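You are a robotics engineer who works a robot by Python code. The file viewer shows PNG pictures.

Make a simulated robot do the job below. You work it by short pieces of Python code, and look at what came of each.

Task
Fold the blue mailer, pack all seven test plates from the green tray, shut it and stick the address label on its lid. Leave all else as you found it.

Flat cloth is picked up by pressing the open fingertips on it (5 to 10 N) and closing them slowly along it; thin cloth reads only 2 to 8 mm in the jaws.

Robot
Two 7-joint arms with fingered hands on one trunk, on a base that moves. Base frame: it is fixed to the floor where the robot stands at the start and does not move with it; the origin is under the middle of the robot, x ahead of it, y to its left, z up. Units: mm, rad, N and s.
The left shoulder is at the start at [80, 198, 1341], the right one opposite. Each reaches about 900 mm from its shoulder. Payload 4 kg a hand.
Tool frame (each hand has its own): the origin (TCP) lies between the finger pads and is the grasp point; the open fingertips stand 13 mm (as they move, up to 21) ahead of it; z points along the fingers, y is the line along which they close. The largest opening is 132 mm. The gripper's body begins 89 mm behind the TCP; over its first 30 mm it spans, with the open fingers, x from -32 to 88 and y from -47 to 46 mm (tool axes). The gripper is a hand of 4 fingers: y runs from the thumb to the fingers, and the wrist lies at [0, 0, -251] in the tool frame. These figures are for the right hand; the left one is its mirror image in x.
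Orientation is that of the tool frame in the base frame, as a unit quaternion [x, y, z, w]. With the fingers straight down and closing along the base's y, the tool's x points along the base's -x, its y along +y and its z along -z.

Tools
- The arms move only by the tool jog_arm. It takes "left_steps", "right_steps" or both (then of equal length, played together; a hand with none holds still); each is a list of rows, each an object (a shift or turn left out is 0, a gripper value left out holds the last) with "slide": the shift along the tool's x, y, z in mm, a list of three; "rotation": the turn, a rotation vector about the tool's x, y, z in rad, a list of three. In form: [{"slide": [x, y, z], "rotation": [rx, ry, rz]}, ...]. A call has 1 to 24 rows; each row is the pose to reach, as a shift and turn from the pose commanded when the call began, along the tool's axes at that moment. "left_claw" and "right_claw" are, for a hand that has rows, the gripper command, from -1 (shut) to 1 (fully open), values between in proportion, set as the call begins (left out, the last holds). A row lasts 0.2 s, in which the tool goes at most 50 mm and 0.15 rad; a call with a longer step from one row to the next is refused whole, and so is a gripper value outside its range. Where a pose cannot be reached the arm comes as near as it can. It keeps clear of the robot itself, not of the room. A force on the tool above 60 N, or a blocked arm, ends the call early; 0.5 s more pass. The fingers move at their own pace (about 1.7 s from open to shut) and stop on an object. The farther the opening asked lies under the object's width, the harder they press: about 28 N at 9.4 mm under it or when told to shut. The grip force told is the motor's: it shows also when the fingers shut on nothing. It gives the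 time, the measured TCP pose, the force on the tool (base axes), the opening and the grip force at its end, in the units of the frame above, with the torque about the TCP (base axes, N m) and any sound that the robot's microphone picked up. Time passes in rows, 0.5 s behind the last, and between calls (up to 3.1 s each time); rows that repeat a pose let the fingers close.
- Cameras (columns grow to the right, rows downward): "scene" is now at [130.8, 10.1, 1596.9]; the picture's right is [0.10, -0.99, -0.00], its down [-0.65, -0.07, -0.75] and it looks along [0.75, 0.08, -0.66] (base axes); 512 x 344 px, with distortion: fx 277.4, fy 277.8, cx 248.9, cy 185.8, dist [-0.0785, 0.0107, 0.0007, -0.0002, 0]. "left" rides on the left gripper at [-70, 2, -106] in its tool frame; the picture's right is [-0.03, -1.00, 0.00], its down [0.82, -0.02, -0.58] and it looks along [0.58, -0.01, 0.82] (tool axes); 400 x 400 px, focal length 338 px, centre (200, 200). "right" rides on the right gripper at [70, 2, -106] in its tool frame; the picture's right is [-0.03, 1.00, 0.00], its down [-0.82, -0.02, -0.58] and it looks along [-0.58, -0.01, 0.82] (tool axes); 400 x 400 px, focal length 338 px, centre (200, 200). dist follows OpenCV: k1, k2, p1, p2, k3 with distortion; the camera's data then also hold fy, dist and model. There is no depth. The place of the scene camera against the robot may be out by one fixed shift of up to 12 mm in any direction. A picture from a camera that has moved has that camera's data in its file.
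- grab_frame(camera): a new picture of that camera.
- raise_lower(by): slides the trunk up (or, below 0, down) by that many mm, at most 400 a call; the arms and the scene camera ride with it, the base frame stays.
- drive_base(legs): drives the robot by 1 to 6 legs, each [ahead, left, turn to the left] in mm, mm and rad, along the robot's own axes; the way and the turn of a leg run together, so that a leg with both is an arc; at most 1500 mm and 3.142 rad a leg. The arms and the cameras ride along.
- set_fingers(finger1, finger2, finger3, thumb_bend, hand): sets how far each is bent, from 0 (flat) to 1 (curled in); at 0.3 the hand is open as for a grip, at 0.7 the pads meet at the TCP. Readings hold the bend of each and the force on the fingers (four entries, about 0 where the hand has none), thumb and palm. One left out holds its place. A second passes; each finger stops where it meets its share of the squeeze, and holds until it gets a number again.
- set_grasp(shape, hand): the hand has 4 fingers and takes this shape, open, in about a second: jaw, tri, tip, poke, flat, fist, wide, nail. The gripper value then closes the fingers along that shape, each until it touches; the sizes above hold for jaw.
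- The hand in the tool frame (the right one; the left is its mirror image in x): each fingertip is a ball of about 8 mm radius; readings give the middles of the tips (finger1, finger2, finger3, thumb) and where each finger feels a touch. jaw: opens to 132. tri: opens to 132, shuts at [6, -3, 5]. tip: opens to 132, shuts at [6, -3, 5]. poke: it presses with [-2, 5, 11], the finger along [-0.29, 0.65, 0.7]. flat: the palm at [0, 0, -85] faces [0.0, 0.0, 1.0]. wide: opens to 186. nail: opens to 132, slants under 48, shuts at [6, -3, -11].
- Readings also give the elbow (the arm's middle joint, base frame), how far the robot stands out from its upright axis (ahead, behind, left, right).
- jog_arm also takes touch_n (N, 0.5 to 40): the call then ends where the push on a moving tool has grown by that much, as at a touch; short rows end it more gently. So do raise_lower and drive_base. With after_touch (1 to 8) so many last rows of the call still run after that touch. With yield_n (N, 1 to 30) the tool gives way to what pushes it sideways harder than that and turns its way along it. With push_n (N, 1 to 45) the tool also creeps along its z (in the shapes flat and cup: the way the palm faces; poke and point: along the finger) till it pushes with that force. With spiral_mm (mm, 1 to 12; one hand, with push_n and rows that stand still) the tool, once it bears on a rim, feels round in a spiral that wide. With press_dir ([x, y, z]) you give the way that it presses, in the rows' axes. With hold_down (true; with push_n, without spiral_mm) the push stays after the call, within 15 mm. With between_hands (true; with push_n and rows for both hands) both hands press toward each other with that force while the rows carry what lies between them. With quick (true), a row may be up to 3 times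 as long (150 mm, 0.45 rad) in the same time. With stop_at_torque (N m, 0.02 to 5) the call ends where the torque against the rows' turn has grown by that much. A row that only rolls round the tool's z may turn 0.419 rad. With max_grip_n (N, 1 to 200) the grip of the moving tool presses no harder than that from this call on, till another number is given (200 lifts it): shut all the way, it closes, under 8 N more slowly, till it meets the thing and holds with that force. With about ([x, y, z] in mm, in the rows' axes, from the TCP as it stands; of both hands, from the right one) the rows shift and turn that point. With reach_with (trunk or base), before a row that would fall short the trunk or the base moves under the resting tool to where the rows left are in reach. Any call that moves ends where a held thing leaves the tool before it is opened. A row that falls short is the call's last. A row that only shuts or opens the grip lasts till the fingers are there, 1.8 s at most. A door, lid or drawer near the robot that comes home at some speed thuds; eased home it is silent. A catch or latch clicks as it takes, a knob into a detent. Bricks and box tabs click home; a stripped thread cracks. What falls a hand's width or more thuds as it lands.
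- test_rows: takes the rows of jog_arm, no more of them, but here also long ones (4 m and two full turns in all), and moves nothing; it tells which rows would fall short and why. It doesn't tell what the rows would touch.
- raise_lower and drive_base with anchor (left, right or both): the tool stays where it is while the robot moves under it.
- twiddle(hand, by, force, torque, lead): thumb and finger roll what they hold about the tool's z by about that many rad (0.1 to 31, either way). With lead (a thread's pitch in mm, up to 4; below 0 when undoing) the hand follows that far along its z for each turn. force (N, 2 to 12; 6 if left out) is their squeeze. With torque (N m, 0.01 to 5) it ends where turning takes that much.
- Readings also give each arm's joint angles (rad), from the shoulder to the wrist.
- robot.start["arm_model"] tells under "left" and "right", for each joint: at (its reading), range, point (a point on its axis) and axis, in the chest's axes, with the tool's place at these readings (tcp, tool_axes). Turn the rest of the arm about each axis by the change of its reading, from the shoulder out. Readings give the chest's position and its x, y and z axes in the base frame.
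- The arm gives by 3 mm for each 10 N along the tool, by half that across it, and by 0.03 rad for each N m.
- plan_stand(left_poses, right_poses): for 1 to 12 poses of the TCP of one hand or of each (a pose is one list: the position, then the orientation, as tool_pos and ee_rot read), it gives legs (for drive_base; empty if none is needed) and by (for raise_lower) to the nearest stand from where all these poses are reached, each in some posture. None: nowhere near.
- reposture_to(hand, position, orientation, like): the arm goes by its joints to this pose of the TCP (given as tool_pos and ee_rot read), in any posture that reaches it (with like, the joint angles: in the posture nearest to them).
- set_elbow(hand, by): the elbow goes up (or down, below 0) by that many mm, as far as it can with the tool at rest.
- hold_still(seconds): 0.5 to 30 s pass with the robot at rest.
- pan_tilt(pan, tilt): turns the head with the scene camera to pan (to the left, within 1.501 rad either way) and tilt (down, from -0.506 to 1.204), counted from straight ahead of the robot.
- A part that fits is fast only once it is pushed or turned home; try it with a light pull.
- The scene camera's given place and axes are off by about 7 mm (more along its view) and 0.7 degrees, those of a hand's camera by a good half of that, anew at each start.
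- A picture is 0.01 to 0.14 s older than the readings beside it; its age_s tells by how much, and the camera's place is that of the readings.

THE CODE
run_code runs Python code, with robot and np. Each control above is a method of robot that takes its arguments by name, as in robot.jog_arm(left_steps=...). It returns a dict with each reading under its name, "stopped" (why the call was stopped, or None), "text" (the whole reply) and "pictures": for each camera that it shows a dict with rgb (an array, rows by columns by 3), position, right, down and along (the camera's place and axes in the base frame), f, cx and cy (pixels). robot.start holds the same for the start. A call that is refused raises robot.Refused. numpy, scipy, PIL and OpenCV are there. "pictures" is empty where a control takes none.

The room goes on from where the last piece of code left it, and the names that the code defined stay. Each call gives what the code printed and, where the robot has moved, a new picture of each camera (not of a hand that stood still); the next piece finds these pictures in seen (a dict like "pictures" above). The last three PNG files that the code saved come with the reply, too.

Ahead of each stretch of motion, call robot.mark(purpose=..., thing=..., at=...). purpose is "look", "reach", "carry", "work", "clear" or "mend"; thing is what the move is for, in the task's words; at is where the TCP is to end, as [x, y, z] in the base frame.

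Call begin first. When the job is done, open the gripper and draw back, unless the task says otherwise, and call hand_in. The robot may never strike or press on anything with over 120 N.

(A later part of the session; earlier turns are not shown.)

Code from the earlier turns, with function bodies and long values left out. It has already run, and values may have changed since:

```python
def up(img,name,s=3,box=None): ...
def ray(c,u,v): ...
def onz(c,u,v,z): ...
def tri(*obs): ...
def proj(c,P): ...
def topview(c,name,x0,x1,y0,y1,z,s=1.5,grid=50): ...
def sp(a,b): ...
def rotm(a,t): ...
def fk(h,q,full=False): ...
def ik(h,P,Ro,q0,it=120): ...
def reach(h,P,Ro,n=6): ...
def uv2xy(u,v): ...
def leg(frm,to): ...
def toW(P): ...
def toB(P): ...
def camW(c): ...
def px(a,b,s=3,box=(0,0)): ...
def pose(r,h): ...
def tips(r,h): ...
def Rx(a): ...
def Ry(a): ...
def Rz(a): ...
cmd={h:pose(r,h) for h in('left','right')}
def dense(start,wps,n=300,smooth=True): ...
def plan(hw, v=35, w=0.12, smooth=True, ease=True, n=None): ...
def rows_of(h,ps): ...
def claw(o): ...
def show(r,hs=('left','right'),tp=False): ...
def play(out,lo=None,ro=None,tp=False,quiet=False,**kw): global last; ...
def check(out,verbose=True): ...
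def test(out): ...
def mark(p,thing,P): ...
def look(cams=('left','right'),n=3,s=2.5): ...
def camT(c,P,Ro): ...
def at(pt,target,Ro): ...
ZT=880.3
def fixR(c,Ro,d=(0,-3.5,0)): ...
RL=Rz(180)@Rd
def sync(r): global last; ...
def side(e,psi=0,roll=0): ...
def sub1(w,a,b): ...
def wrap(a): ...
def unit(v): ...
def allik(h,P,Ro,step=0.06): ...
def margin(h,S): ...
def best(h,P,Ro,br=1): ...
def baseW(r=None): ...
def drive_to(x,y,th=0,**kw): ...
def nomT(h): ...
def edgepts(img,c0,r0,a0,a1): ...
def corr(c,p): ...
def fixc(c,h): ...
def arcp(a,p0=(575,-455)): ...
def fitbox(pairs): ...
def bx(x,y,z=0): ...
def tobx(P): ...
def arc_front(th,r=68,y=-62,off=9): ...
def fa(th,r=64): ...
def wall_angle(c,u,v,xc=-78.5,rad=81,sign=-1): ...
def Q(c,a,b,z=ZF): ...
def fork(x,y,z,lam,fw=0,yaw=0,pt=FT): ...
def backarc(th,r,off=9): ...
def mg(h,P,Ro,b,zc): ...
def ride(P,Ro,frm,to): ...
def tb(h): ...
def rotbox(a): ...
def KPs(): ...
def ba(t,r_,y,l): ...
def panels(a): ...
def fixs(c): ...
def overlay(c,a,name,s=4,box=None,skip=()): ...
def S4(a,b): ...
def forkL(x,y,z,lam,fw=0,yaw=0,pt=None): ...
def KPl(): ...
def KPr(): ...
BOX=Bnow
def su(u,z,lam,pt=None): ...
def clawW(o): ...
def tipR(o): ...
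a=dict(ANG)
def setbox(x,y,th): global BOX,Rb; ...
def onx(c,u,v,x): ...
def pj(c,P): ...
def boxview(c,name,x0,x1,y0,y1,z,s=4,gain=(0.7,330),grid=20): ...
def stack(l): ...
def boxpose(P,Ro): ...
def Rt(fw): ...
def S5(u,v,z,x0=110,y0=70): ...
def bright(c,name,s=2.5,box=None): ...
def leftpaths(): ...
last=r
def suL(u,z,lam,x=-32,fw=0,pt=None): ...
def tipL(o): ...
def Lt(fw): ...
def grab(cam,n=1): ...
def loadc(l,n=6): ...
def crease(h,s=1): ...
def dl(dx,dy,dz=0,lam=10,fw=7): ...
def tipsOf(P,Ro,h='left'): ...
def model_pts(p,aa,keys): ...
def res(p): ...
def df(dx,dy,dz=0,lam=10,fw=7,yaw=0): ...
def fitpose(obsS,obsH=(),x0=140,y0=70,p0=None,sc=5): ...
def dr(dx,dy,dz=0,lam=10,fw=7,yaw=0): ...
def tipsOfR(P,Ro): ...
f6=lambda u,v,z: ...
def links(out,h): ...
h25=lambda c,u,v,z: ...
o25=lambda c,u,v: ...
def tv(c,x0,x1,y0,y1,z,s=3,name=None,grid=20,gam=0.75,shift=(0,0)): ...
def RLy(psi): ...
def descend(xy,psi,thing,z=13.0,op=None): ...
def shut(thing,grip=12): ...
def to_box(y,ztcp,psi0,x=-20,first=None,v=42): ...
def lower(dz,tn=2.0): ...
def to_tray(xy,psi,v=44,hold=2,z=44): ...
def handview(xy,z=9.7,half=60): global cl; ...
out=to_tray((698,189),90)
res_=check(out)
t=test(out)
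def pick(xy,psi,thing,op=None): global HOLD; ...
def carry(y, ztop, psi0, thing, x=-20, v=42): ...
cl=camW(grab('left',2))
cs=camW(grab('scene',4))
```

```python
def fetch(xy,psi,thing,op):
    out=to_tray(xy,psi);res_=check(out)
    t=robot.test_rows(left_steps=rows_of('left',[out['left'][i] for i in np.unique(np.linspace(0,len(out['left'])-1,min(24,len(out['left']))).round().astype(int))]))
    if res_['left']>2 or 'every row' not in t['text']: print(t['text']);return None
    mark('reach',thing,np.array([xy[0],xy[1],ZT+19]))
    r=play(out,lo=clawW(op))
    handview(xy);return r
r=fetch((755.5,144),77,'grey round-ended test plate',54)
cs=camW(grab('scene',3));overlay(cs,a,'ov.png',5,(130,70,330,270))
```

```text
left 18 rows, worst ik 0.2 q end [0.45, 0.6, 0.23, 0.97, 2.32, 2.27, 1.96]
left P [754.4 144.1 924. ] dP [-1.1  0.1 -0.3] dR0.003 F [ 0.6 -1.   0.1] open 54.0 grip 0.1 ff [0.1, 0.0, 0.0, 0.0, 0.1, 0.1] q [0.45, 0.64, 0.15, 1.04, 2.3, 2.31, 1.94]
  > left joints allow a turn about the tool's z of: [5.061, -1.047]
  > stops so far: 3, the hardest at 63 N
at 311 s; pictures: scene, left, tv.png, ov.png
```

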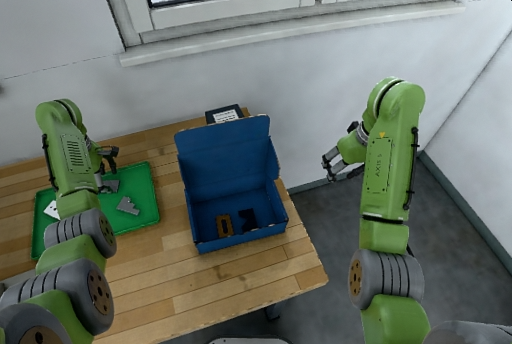

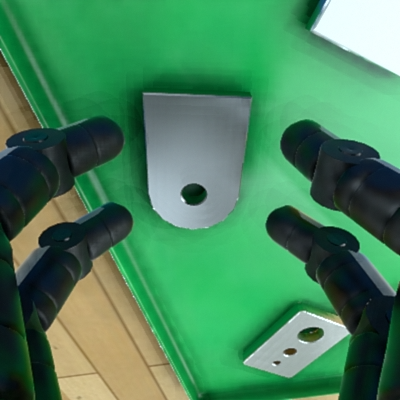

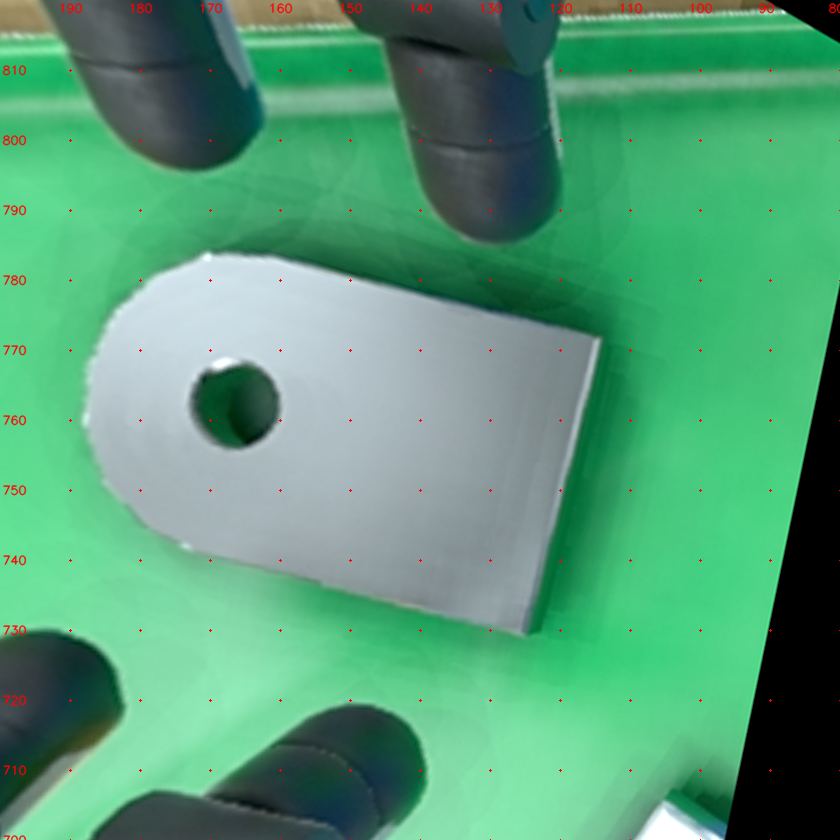

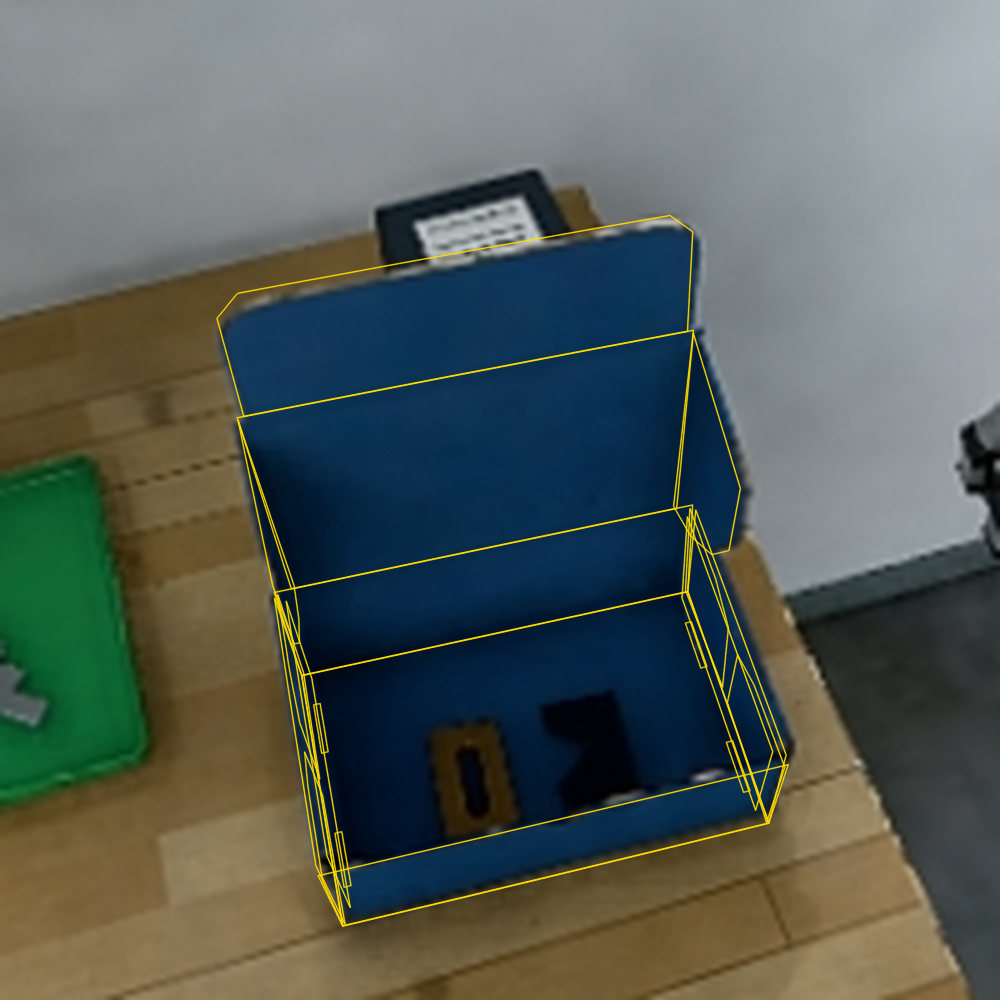

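```python
def gripok(r,lo=20,hi=46):
    f=r['left_finger forces'];f=[f[0],f[1],f[2],f[4]]
    ok=min(f)>3.5 and lo<r['left_opening']<hi
    if not ok: print('!! grip not as expected')
    return ok
th='grey round-ended test plate'
r=pick((757,145.8),76,th)
cg=camW(grab('left',2));bright(cg,'grip_.png',2)
if r and gripok(r):
    r=carry(-34,12.5,76,th,x=-24)
    cl=camW(grab('left',2));bright(cl,'left_.png',2)
```

```text
STOPPED: stopped in row 7 (left hand): the force on the tool changed by as much as was asked; the commanded pose now lies on the row's line, as far along as the tool got
left P [758.2 144.9 898.1] dP [0. 0. 0.] dR0.000 F [ 0.2 -1.8  1.1] open 54.0 grip 0.0 ff [0.3, 0.8, 0.1, 0.1, 0.0, 0.0] q [0.45, 0.67, 0.09, 1.0, 2.38, 2.18, 2.0]
  > left_touch: [[-16.9, 35.6, 13.9], [18.5, 35.4, 14.0], -, -]
  > left joints allow a turn about the tool's z of: [5.061, -0.873]
  > stops so far: 3, the hardest at 63 N
  > stopped in row 7 (left hand): the force on the tool changed by as much as was asked; the commanded pose now lies on the row's line, as far along as the tool got
tips [[788.1, 119.4, 12.2], [796.4, 154.7, 12.9], [728.6, 171.1, 13.2], [719.6, 136.2, 12.9]]
left P [758.6 144.8 903.5] dP [0. 0. 0.] dR0.000 F [-1.2  0.5  4.1] open 33.9 grip 11.9 ff [10.1, 8.3, 9.2, 0.1, 10.9, 0.1] q [0.45, 0.67, 0.09, 1.0, 2.37, 2.19, 1.99]
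  > left_touch: [[-17.1, 21.0, 11.9], [15.1, 20.4, 12.0], [15.6, -23.0, 11.5], [-19.4, -22.2, 11.8]]
  > left joints allow a turn about the tool's z of: [5.061, -0.873]
  > stops so far: 3, the hardest at 63 N
tips [[775.2, 122.0, 19.2], [784.7, 157.3, 19.4], [739.9, 168.9, 19.6], [733.5, 132.0, 19.5]]
plate bottom below TCP 19.5
left 21 rows, worst ik 0.2 q end [-0.47, 0.01, 0.67, 1.29, 2.09, 2.59, 1.24]
left P [ 514.6 -232.4  919.1] dP [ 0.2  0.  -3.2] dR0.002 F [-0.   0.3 -1.2] open 32.7 grip 11.8 ff [6.5, 6.9, 7.7, 0.0, 5.9, 0.1] q [-0.47, 0.04, 0.6, 1.35, 2.06, 2.63, 1.21]
  > left_touch: [[-15.4, 20.5, 13.0], [13.9, 20.3, 13.8], [14.9, -23.2, 13.1], [-22.5, -22.9, 13.4]]
  > left joints allow a turn about the tool's z of: [4.538, -1.92]
  > stops so far: 3, the hardest at 63 N
STOPPED: stopped in row 4 (left hand): the force on the tool changed by as much as was asked; the commanded pose now lies on the row's line, as far along as the tool got
left P [ 516.6 -231.4  909.7] dP [0. 0. 0.] dR0.000 F [0.3 0.1 0. ] open 33.1 grip 11.7 ff [6.8, 7.4, 8.0, 0.1, 6.0, 0.1] q [-0.47, 0.05, 0.56, 1.36, 2.09, 2.58, 1.24]
  > left_touch: [[-15.0, 20.9, 13.3], [13.9, 20.6, 13.0], [14.9, -22.4, 13.6], [-21.5, -22.8, 12.1]]
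  > left joints allow a turn about the tool's z of: [4.538, -1.92]
  > stops so far: 3, the hardest at 63 N
  > stopped in row 4 (left hand): the force on the tool changed by as much as was asked; the commanded pose now lies on the row's line, as far along as the tool got
TCP box [-21.8 -32.9  29.4] [0.2, -0.3, 0.0]
surface at 9.9
at 321 s; pictures: scene, left, grip_.png, left_.png
```

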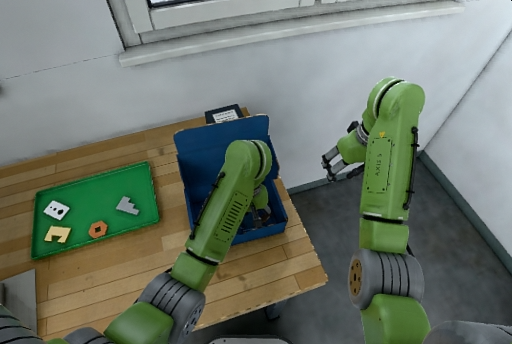

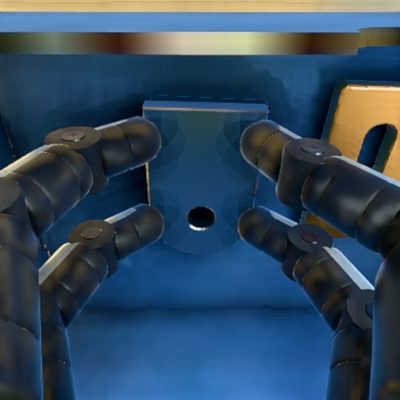

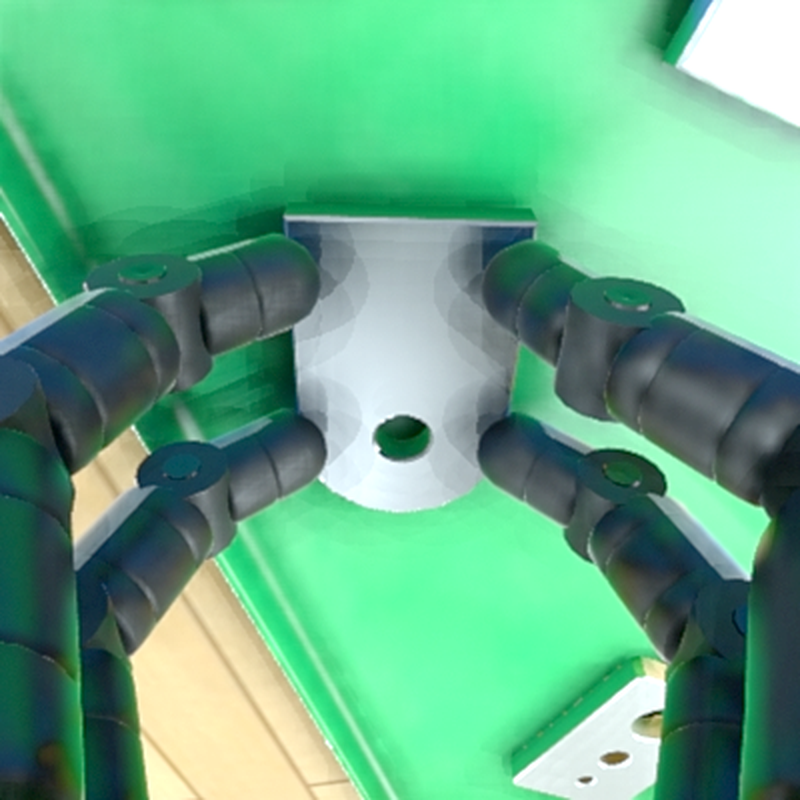

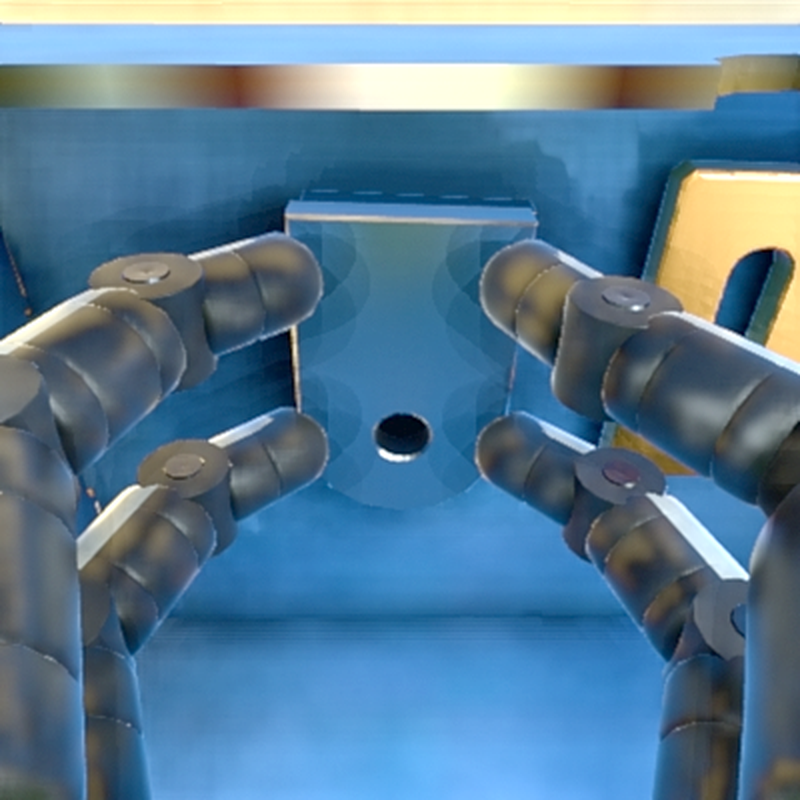

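```python
r=fetch((721.5,307),49,'silver three-hole test plate',53)
cs=camW(grab('scene',3));overlay(cs,a,'ov.png',5,(130,70,330,270))
```

```text
left 19 rows, worst ik 0.1 q end [0.75, 0.61, 0.37, 0.76, 2.39, 2.16, 1.24]
left P [719.  308.8 926.8] dP [-2.5  1.8  2.5] dR0.004 F [-0.3 -0.2  0.1] open 54.2 grip 0.0 ff [0.0, 0.1, 0.0, 0.1, 0.1, 0.1] q [0.75, 0.61, 0.32, 0.84, 2.36, 2.21, 1.21]
  > left joints allow a turn about the tool's z of: [4.363, -1.745]
  > stops so far: 3, the hardest at 63 N
at 326 s; pictures: scene, left, tv.png, ov.png
```

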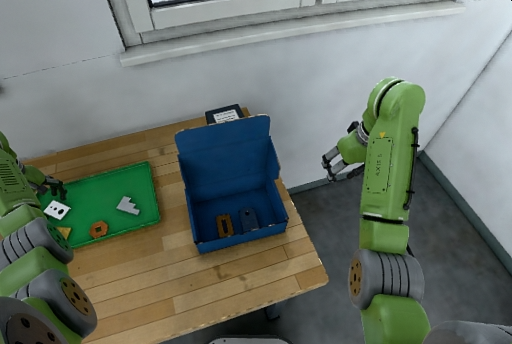

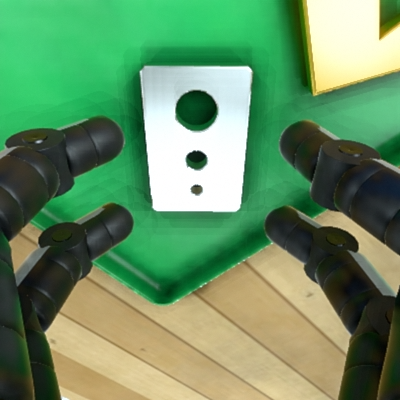

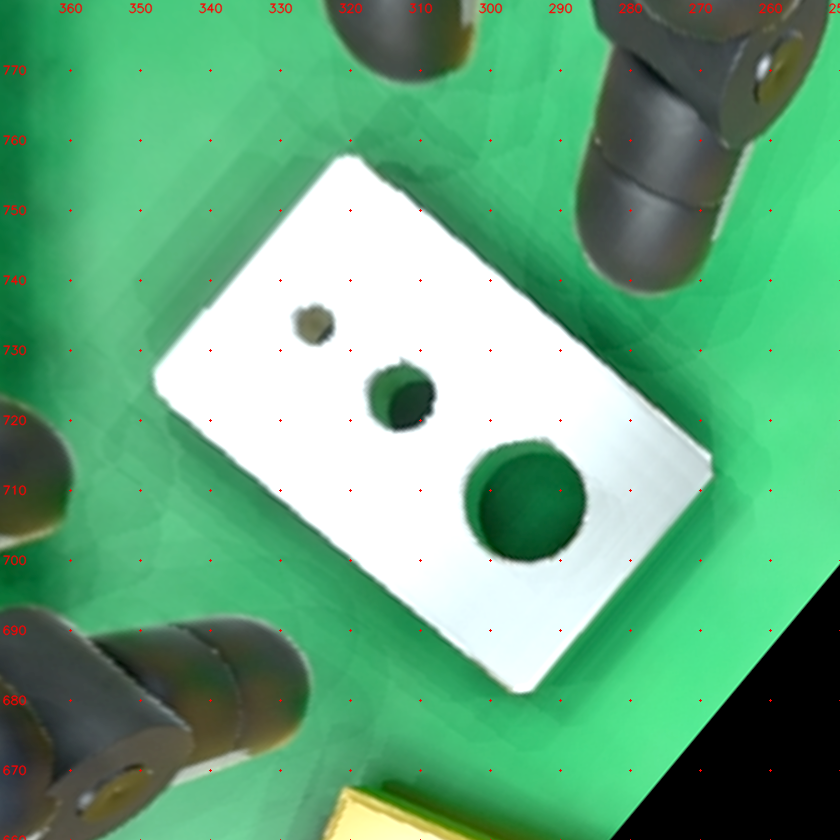

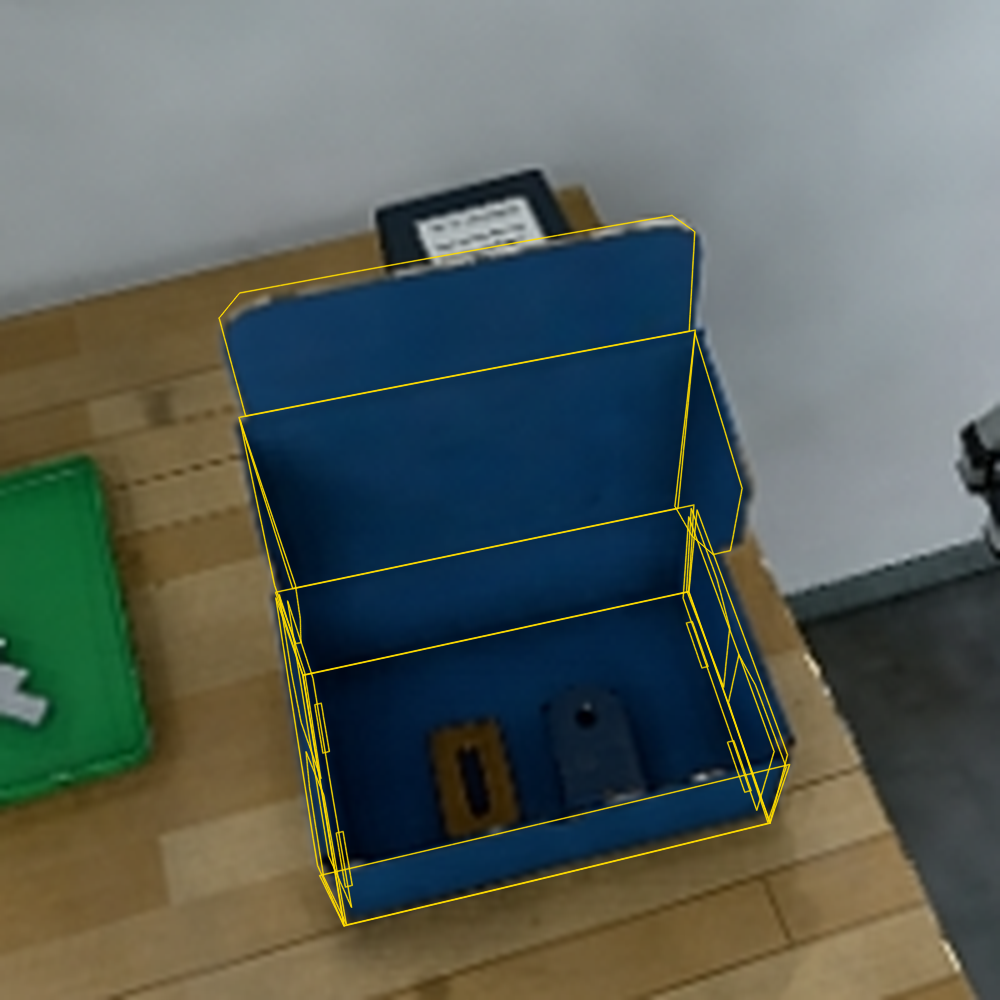

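```python
th='silver three-hole test plate'
r=pick((719.5,308),49.2,th)
cg=camW(grab('left',2));bright(cg,'grip_.png',2)
if r and gripok(r):
    r=carry(36,10,49.2,th,x=-20)
    cl=camW(grab('left',2));bright(cl,'left_.png',2)
```

```text
STOPPED: stopped in row 7 (left hand): the force on the tool changed by as much as was asked; the commanded pose now lies on the row's line, as far along as the tool got
left P [720.6 308.5 898.9] dP [0. 0. 0.] dR0.000 F [-0.5 -0.8  2. ] open 53.2 grip 0.0 ff [0.6, 0.9, 0.8, 0.1, 0.0, 0.0] q [0.75, 0.64, 0.24, 0.81, 2.43, 2.09, 1.29]
  > left_touch: [[-18.2, 34.6, 15.2], [19.5, 35.2, 14.6], [18.9, -34.6, 14.8], -]
  > left joints allow a turn about the tool's z of: [4.363, -1.745]
  > stops so far: 3, the hardest at 63 N
  > stopped in row 7 (left hand): the force on the tool changed by as much as was asked; the commanded pose now lies on the row's line, as far along as the tool got
tips [[736.1, 271.7, 13.6], [758.4, 300.2, 13.8], [705.9, 344.4, 12.8], [682.2, 317.0, 13.2]]
left P [720.6 307.5 902.3] dP [0. 0. 0.] dR0.000 F [1.6 0.7 4.7] open 32.9 grip 11.7 ff [10.0, 12.0, 11.4, 0.0, 10.0, 0.1] q [0.75, 0.64, 0.25, 0.82, 2.42, 2.1, 1.28]
  > left_touch: [[-22.4, 20.4, 12.1], [20.0, 21.3, 12.5], [22.2, -23.5, 12.8], [-19.8, -23.4, 11.7]]
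  > left joints allow a turn about the tool's z of: [4.363, -1.745]
  > stops so far: 3, the hardest at 63 N
tips [[725.7, 279.7, 17.6], [749.2, 307.1, 18.1], [714.9, 335.5, 18.0], [693.5, 307.3, 18.1]]
plate bottom below TCP 18.3
left 19 rows, worst ik 0.2 q end [-0.33, -0.17, 0.8, 1.36, 2.06, 2.62, 1.08]
left P [ 519.  -162.8  918.9] dP [-3.8 -0.   0.3] dR0.008 F [ 0.   0.6 -2. ] open 31.9 grip 12.5 ff [7.3, 7.9, 8.3, 0.1, 6.9, 0.0] q [-0.33, -0.17, 0.74, 1.42, 2.03, 2.66, 1.03]
  > left_touch: [[-23.2, 21.3, 13.4], [23.0, 22.3, 13.7], [22.9, -21.9, 12.3], [-23.1, -22.7, 13.1]]
  > left joints allow a turn about the tool's z of: [4.363, -2.094]
  > stops so far: 3, the hardest at 63 N
STOPPED: stopped in row 4 (left hand): the force on the tool changed by as much as was asked; the commanded pose now lies on the row's line, as far along as the tool got
left P [ 519.8 -164.4  911.1] dP [0. 0. 0.] dR0.000 F [-0.   0.4 -0.4] open 31.9 grip 12.2 ff [7.6, 9.0, 8.8, 0.0, 6.8, 0.0] q [-0.33, -0.15, 0.7, 1.44, 2.06, 2.62, 1.07]
  > left_touch: [[-23.1, 21.3, 12.6], [22.9, 21.6, 12.6], [23.3, -21.9, 12.2], [-23.0, -22.8, 13.6]]
  > left joints allow a turn about the tool's z of: [4.363, -2.094]
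  > stops so far: 3, the hardest at 63 N
  > stopped in row 4 (left hand): the force on the tool changed by as much as was asked; the commanded pose now lies on the row's line, as far along as the tool got
TCP box [-22.9  34.2  30.8] [0.4, 0.1, -0.4]
surface at 12.5
at 336 s; pictures: scene, left, grip_.png, left_.png
```

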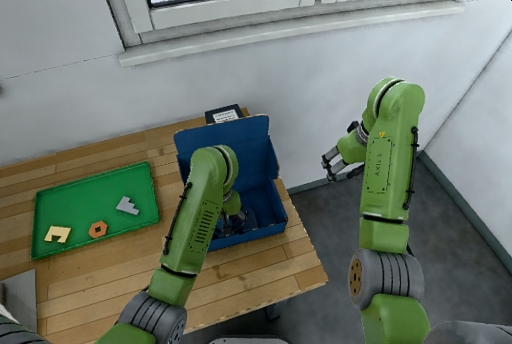

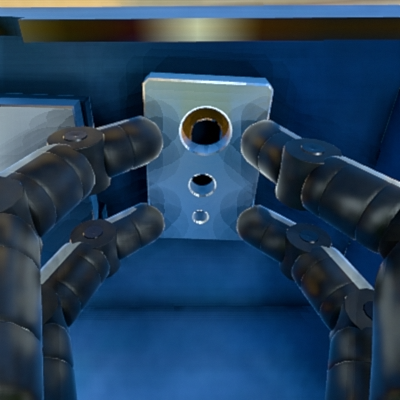

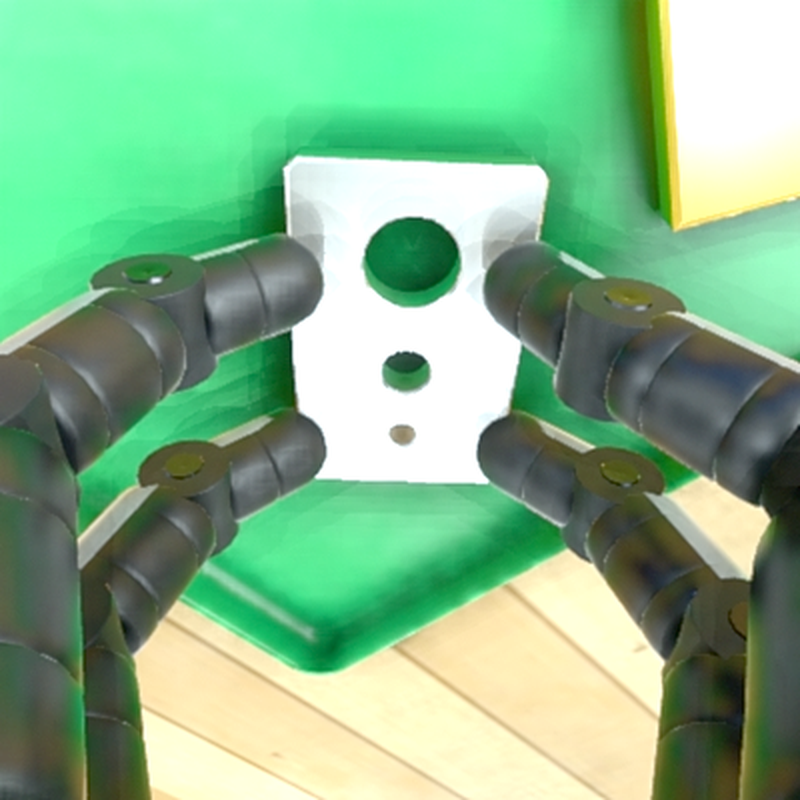

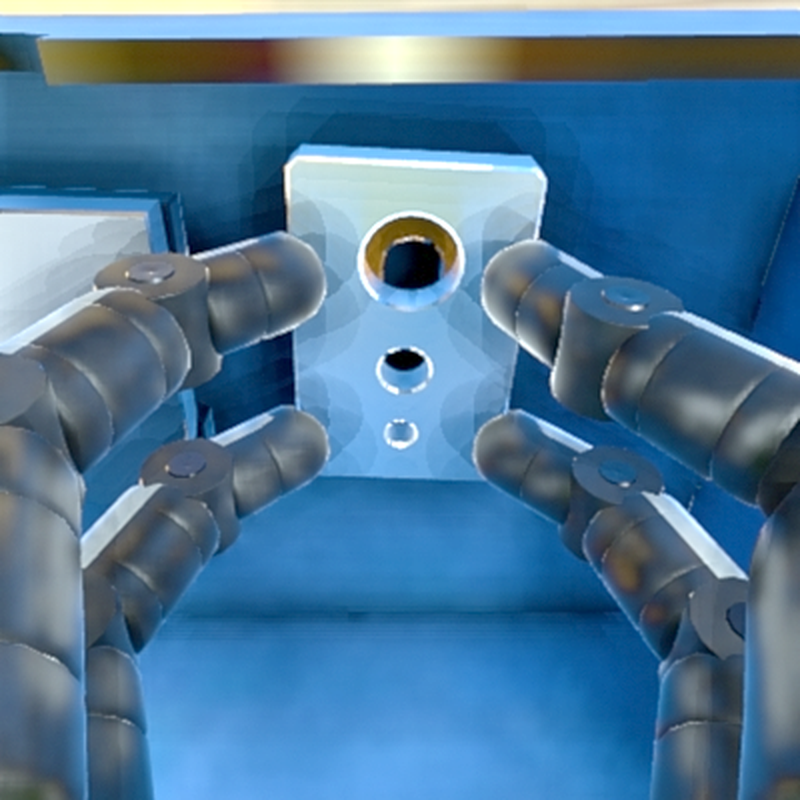

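```python
r=fetch((634.5,299.5),65.5,'brass dovetail test plate',54)
cs=camW(grab('scene',3));overlay(cs,a,'ov.png',5,(130,70,330,270))
```

```text
left 18 rows, worst ik 0.2 q end [0.81, 0.21, 0.62, 1.08, 2.19, 2.45, 1.27]
left P [632.6 300.4 924.8] dP [-1.9  0.9  0.5] dR0.005 F [-0.4  0.4  0.4] open 54.3 grip 0.1 ff [0.0, 0.0, 0.0, 0.0, 0.1, 0.0] q [0.81, 0.24, 0.5, 1.2, 2.14, 2.52, 1.23]
  > left joints allow a turn about the tool's z of: [4.538, -1.745]
  > stops so far: 3, the hardest at 63 N
at 341 s; pictures: scene, left, tv.png, ov.png
```

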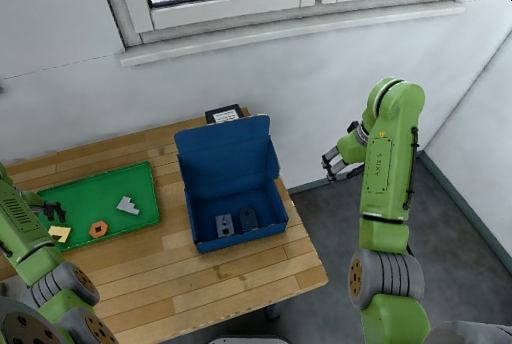

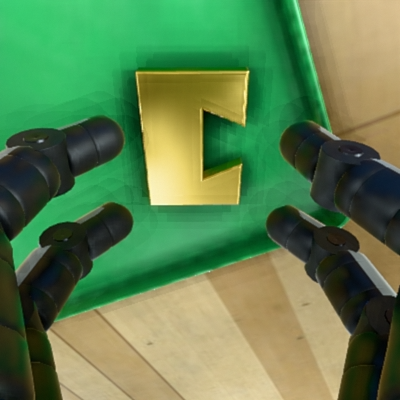

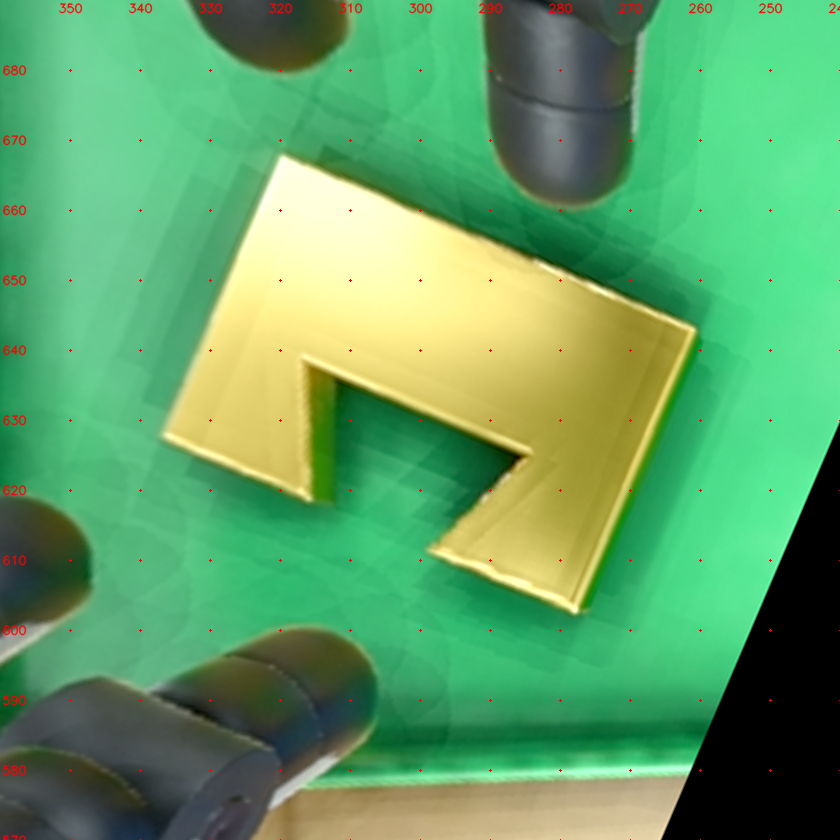

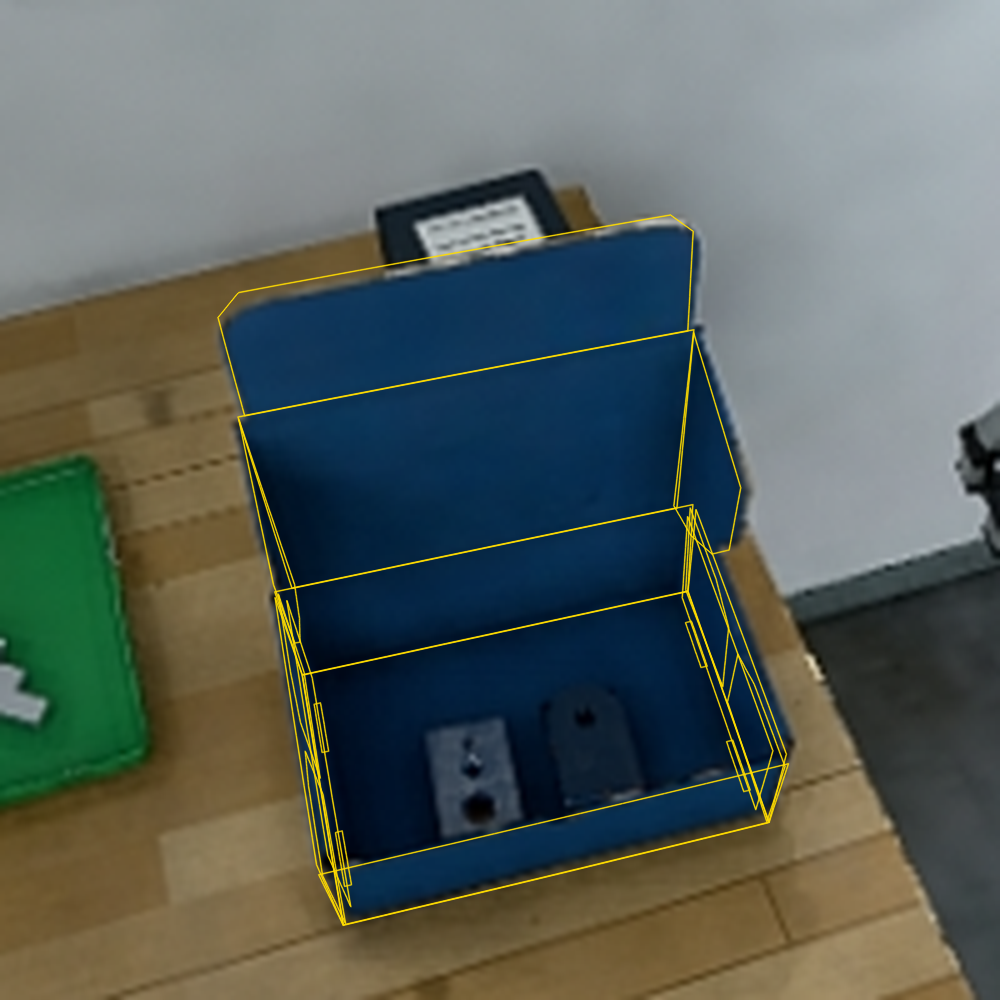

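```python
th='brass dovetail test plate'
r=pick((635.4,298.7),67,th)
cg=camW(grab('left',2));bright(cg,'grip_.png',2)
if r and gripok(r):
    r=carry(-34,18.5,67,th,x=-18)
    cl=camW(grab('left',2));bright(cl,'left_.png',2)
    cs=camW(grab('scene',4));tv(cs,580,740,30,230,9.5,5,'tv.png',grid=10);
```

```text
STOPPED: stopped in row 7 (left hand): the force on the tool changed by as much as was asked; the commanded pose now lies on the row's line, as far along as the tool got
left P [635.8 299.2 899. ] dP [0. 0. 0.] dR0.000 F [-1.   0.   2.3] open 54.3 grip 0.0 ff [0.2, 1.1, 0.1, 0.0, 0.0, 0.0] q [0.8, 0.27, 0.41, 1.2, 2.23, 2.4, 1.35]
  > left_touch: [-, [18.1, 35.6, 14.6], -, -]
  > left joints allow a turn about the tool's z of: [4.538, -1.571]
  > stops so far: 3, the hardest at 63 N
  > stopped in row 7 (left hand): the force on the tool changed by as much as was asked; the commanded pose now lies on the row's line, as far along as the tool got
tips [[661.3, 268.9, 13.7], [674.8, 302.2, 14.4], [610.0, 330.1, 13.8], [596.4, 295.6, 13.0]]
left P [636.9 299.6 903.8] dP [0. 0. 0.] dR0.000 F [1.8 0.1 3.9] open 33.6 grip 11.7 ff [9.8, 10.7, 10.0, 0.0, 8.6, 0.0] q [0.8, 0.27, 0.42, 1.2, 2.22, 2.41, 1.34]
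  > left_touch: [[-18.0, 21.3, 12.4], [19.4, 20.9, 12.5], [17.8, -22.7, 13.1], [-19.6, -23.9, 12.0]]
  > left joints allow a turn about the tool's z of: [4.538, -1.745]
  > stops so far: 3, the hardest at 63 N
tips [[650.0, 273.5, 20.2], [664.4, 307.3, 19.6], [622.6, 325.7, 18.9], [610.8, 291.3, 19.8]]
plate bottom below TCP 19.8
left 21 rows, worst ik 0.3 q end [-0.46, 0.03, 0.69, 1.26, 2.07, 2.61, 1.22]
left P [ 519.5 -234.1  926.4] dP [-0.9 -1.3 -2.2] dR0.005 F [ 0.2  0.5 -1.7] open 32.7 grip 11.8 ff [7.4, 7.3, 8.6, 0.0, 6.2, 0.0] q [-0.46, 0.04, 0.63, 1.32, 2.05, 2.64, 1.19]
  > left_touch: [[-17.9, 21.6, 13.1], [19.6, 21.0, 13.0], [18.8, -23.2, 13.3], [-20.4, -22.7, 13.0]]
  > left joints allow a turn about the tool's z of: [4.538, -1.92]
  > stops so far: 3, the hardest at 63 N
STOPPED: stopped in row 4 (left hand): the force on the tool changed by as much as was asked; the commanded pose now lies on the row's line, as far along as the tool got
left P [ 521.6 -233.4  918. ] dP [0. 0. 0.] dR0.000 F [ 0.8  0.  -0.3] open 32.6 grip 12.1 ff [7.6, 7.9, 8.9, 0.0, 6.3, 0.1] q [-0.46, 0.05, 0.59, 1.33, 2.08, 2.6, 1.22]
  > left_touch: [[-17.8, 21.7, 13.4], [20.3, 20.9, 13.4], [18.5, -23.2, 13.0], [-19.8, -23.2, 12.6]]
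  > left joints allow a turn about the tool's z of: [4.538, -1.92]
  > stops so far: 3, the hardest at 63 N
  > stopped in row 4 (left hand): the force on the tool changed by as much as was asked; the commanded pose now lies on the row's line, as far along as the tool got
TCP box [-16.7 -34.6  37.7] [0.2, -0.8, -0.3]
surface at 17.9
at 352 s; pictures: scene, left, grip_.png, left_.png, tv.png
```

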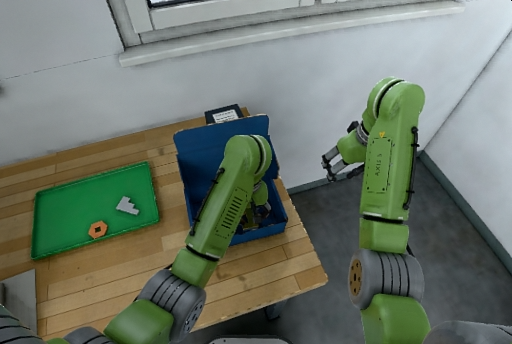

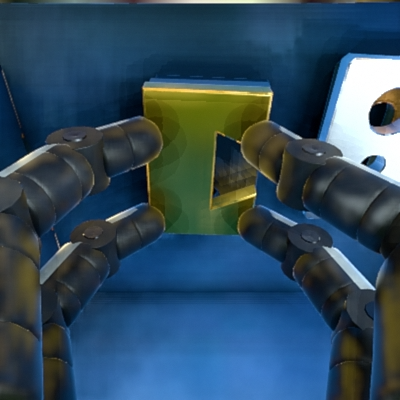

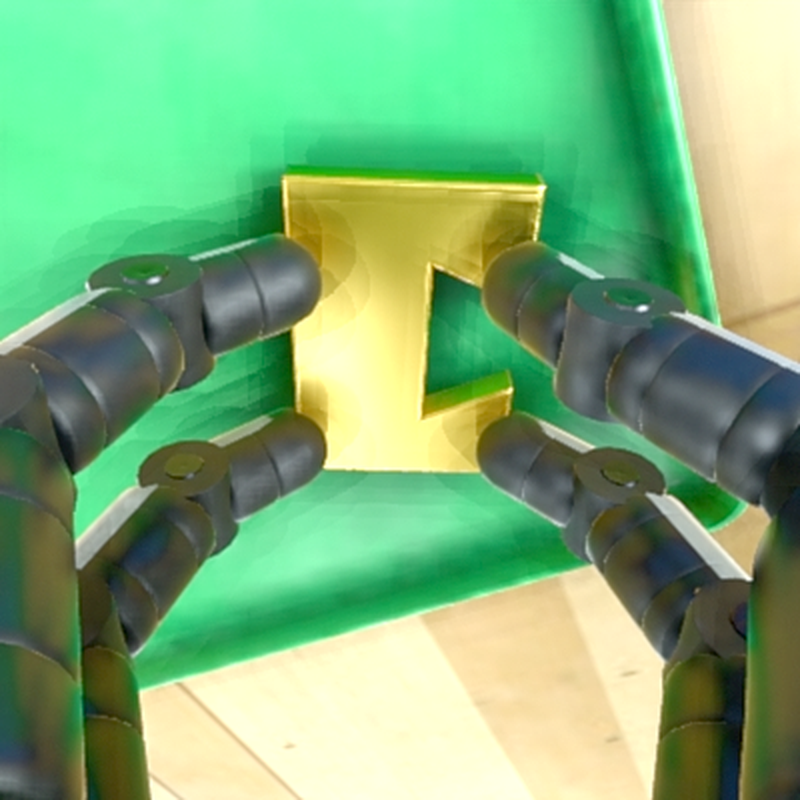

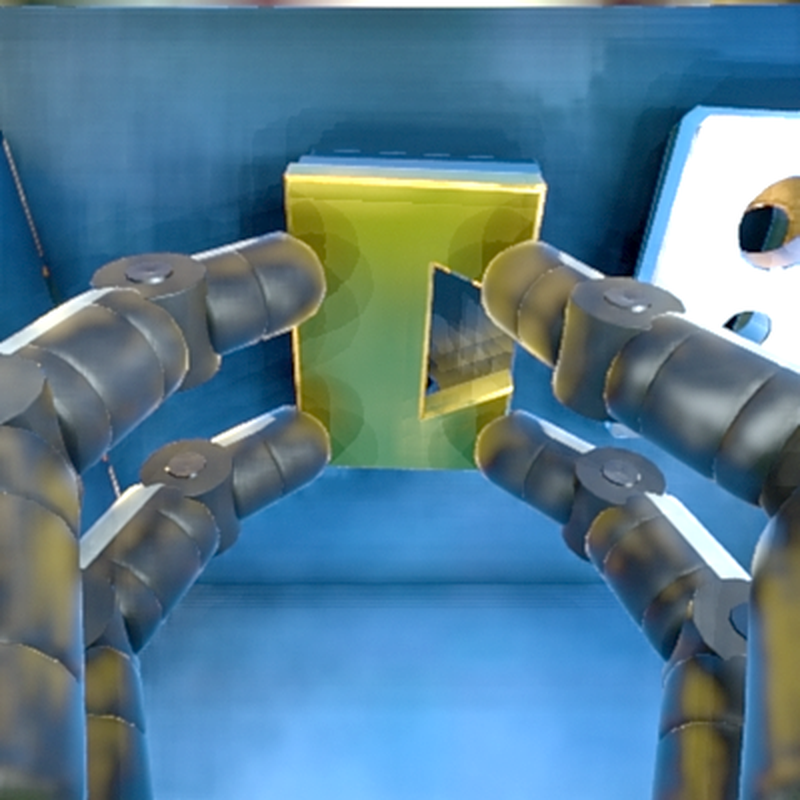

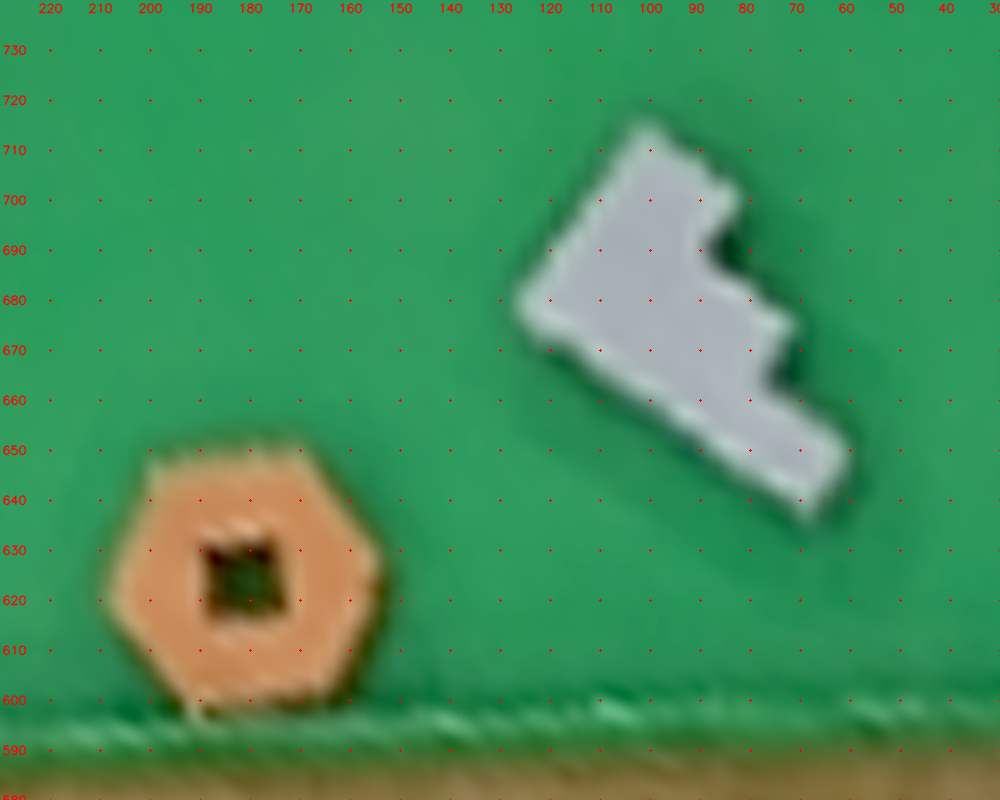

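```python
r=fetch((670.8,98),54.4,'stepped test plate',54)
cs=camW(grab('scene',3));overlay(cs,a,'ov.png',5,(130,70,330,270))
```

```text
left 18 rows, worst ik 0.0 q end [0.37, 0.15, 0.59, 1.21, 2.13, 2.54, 1.45]
left P [668.8  99.2 924.3] dP [-2.   1.2  0. ] dR0.006 F [-0.9 -0.2  0.1] open 53.5 grip 0.1 ff [0.0, 0.0, 0.1, 0.0, 0.0, 0.0] q [0.37, 0.18, 0.52, 1.28, 2.07, 2.6, 1.4]
  > left joints allow a turn about the tool's z of: [4.887, -1.571]
  > stops so far: 3, the hardest at 63 N
at 357 s; pictures: scene, left, tv.png, ov.png
```

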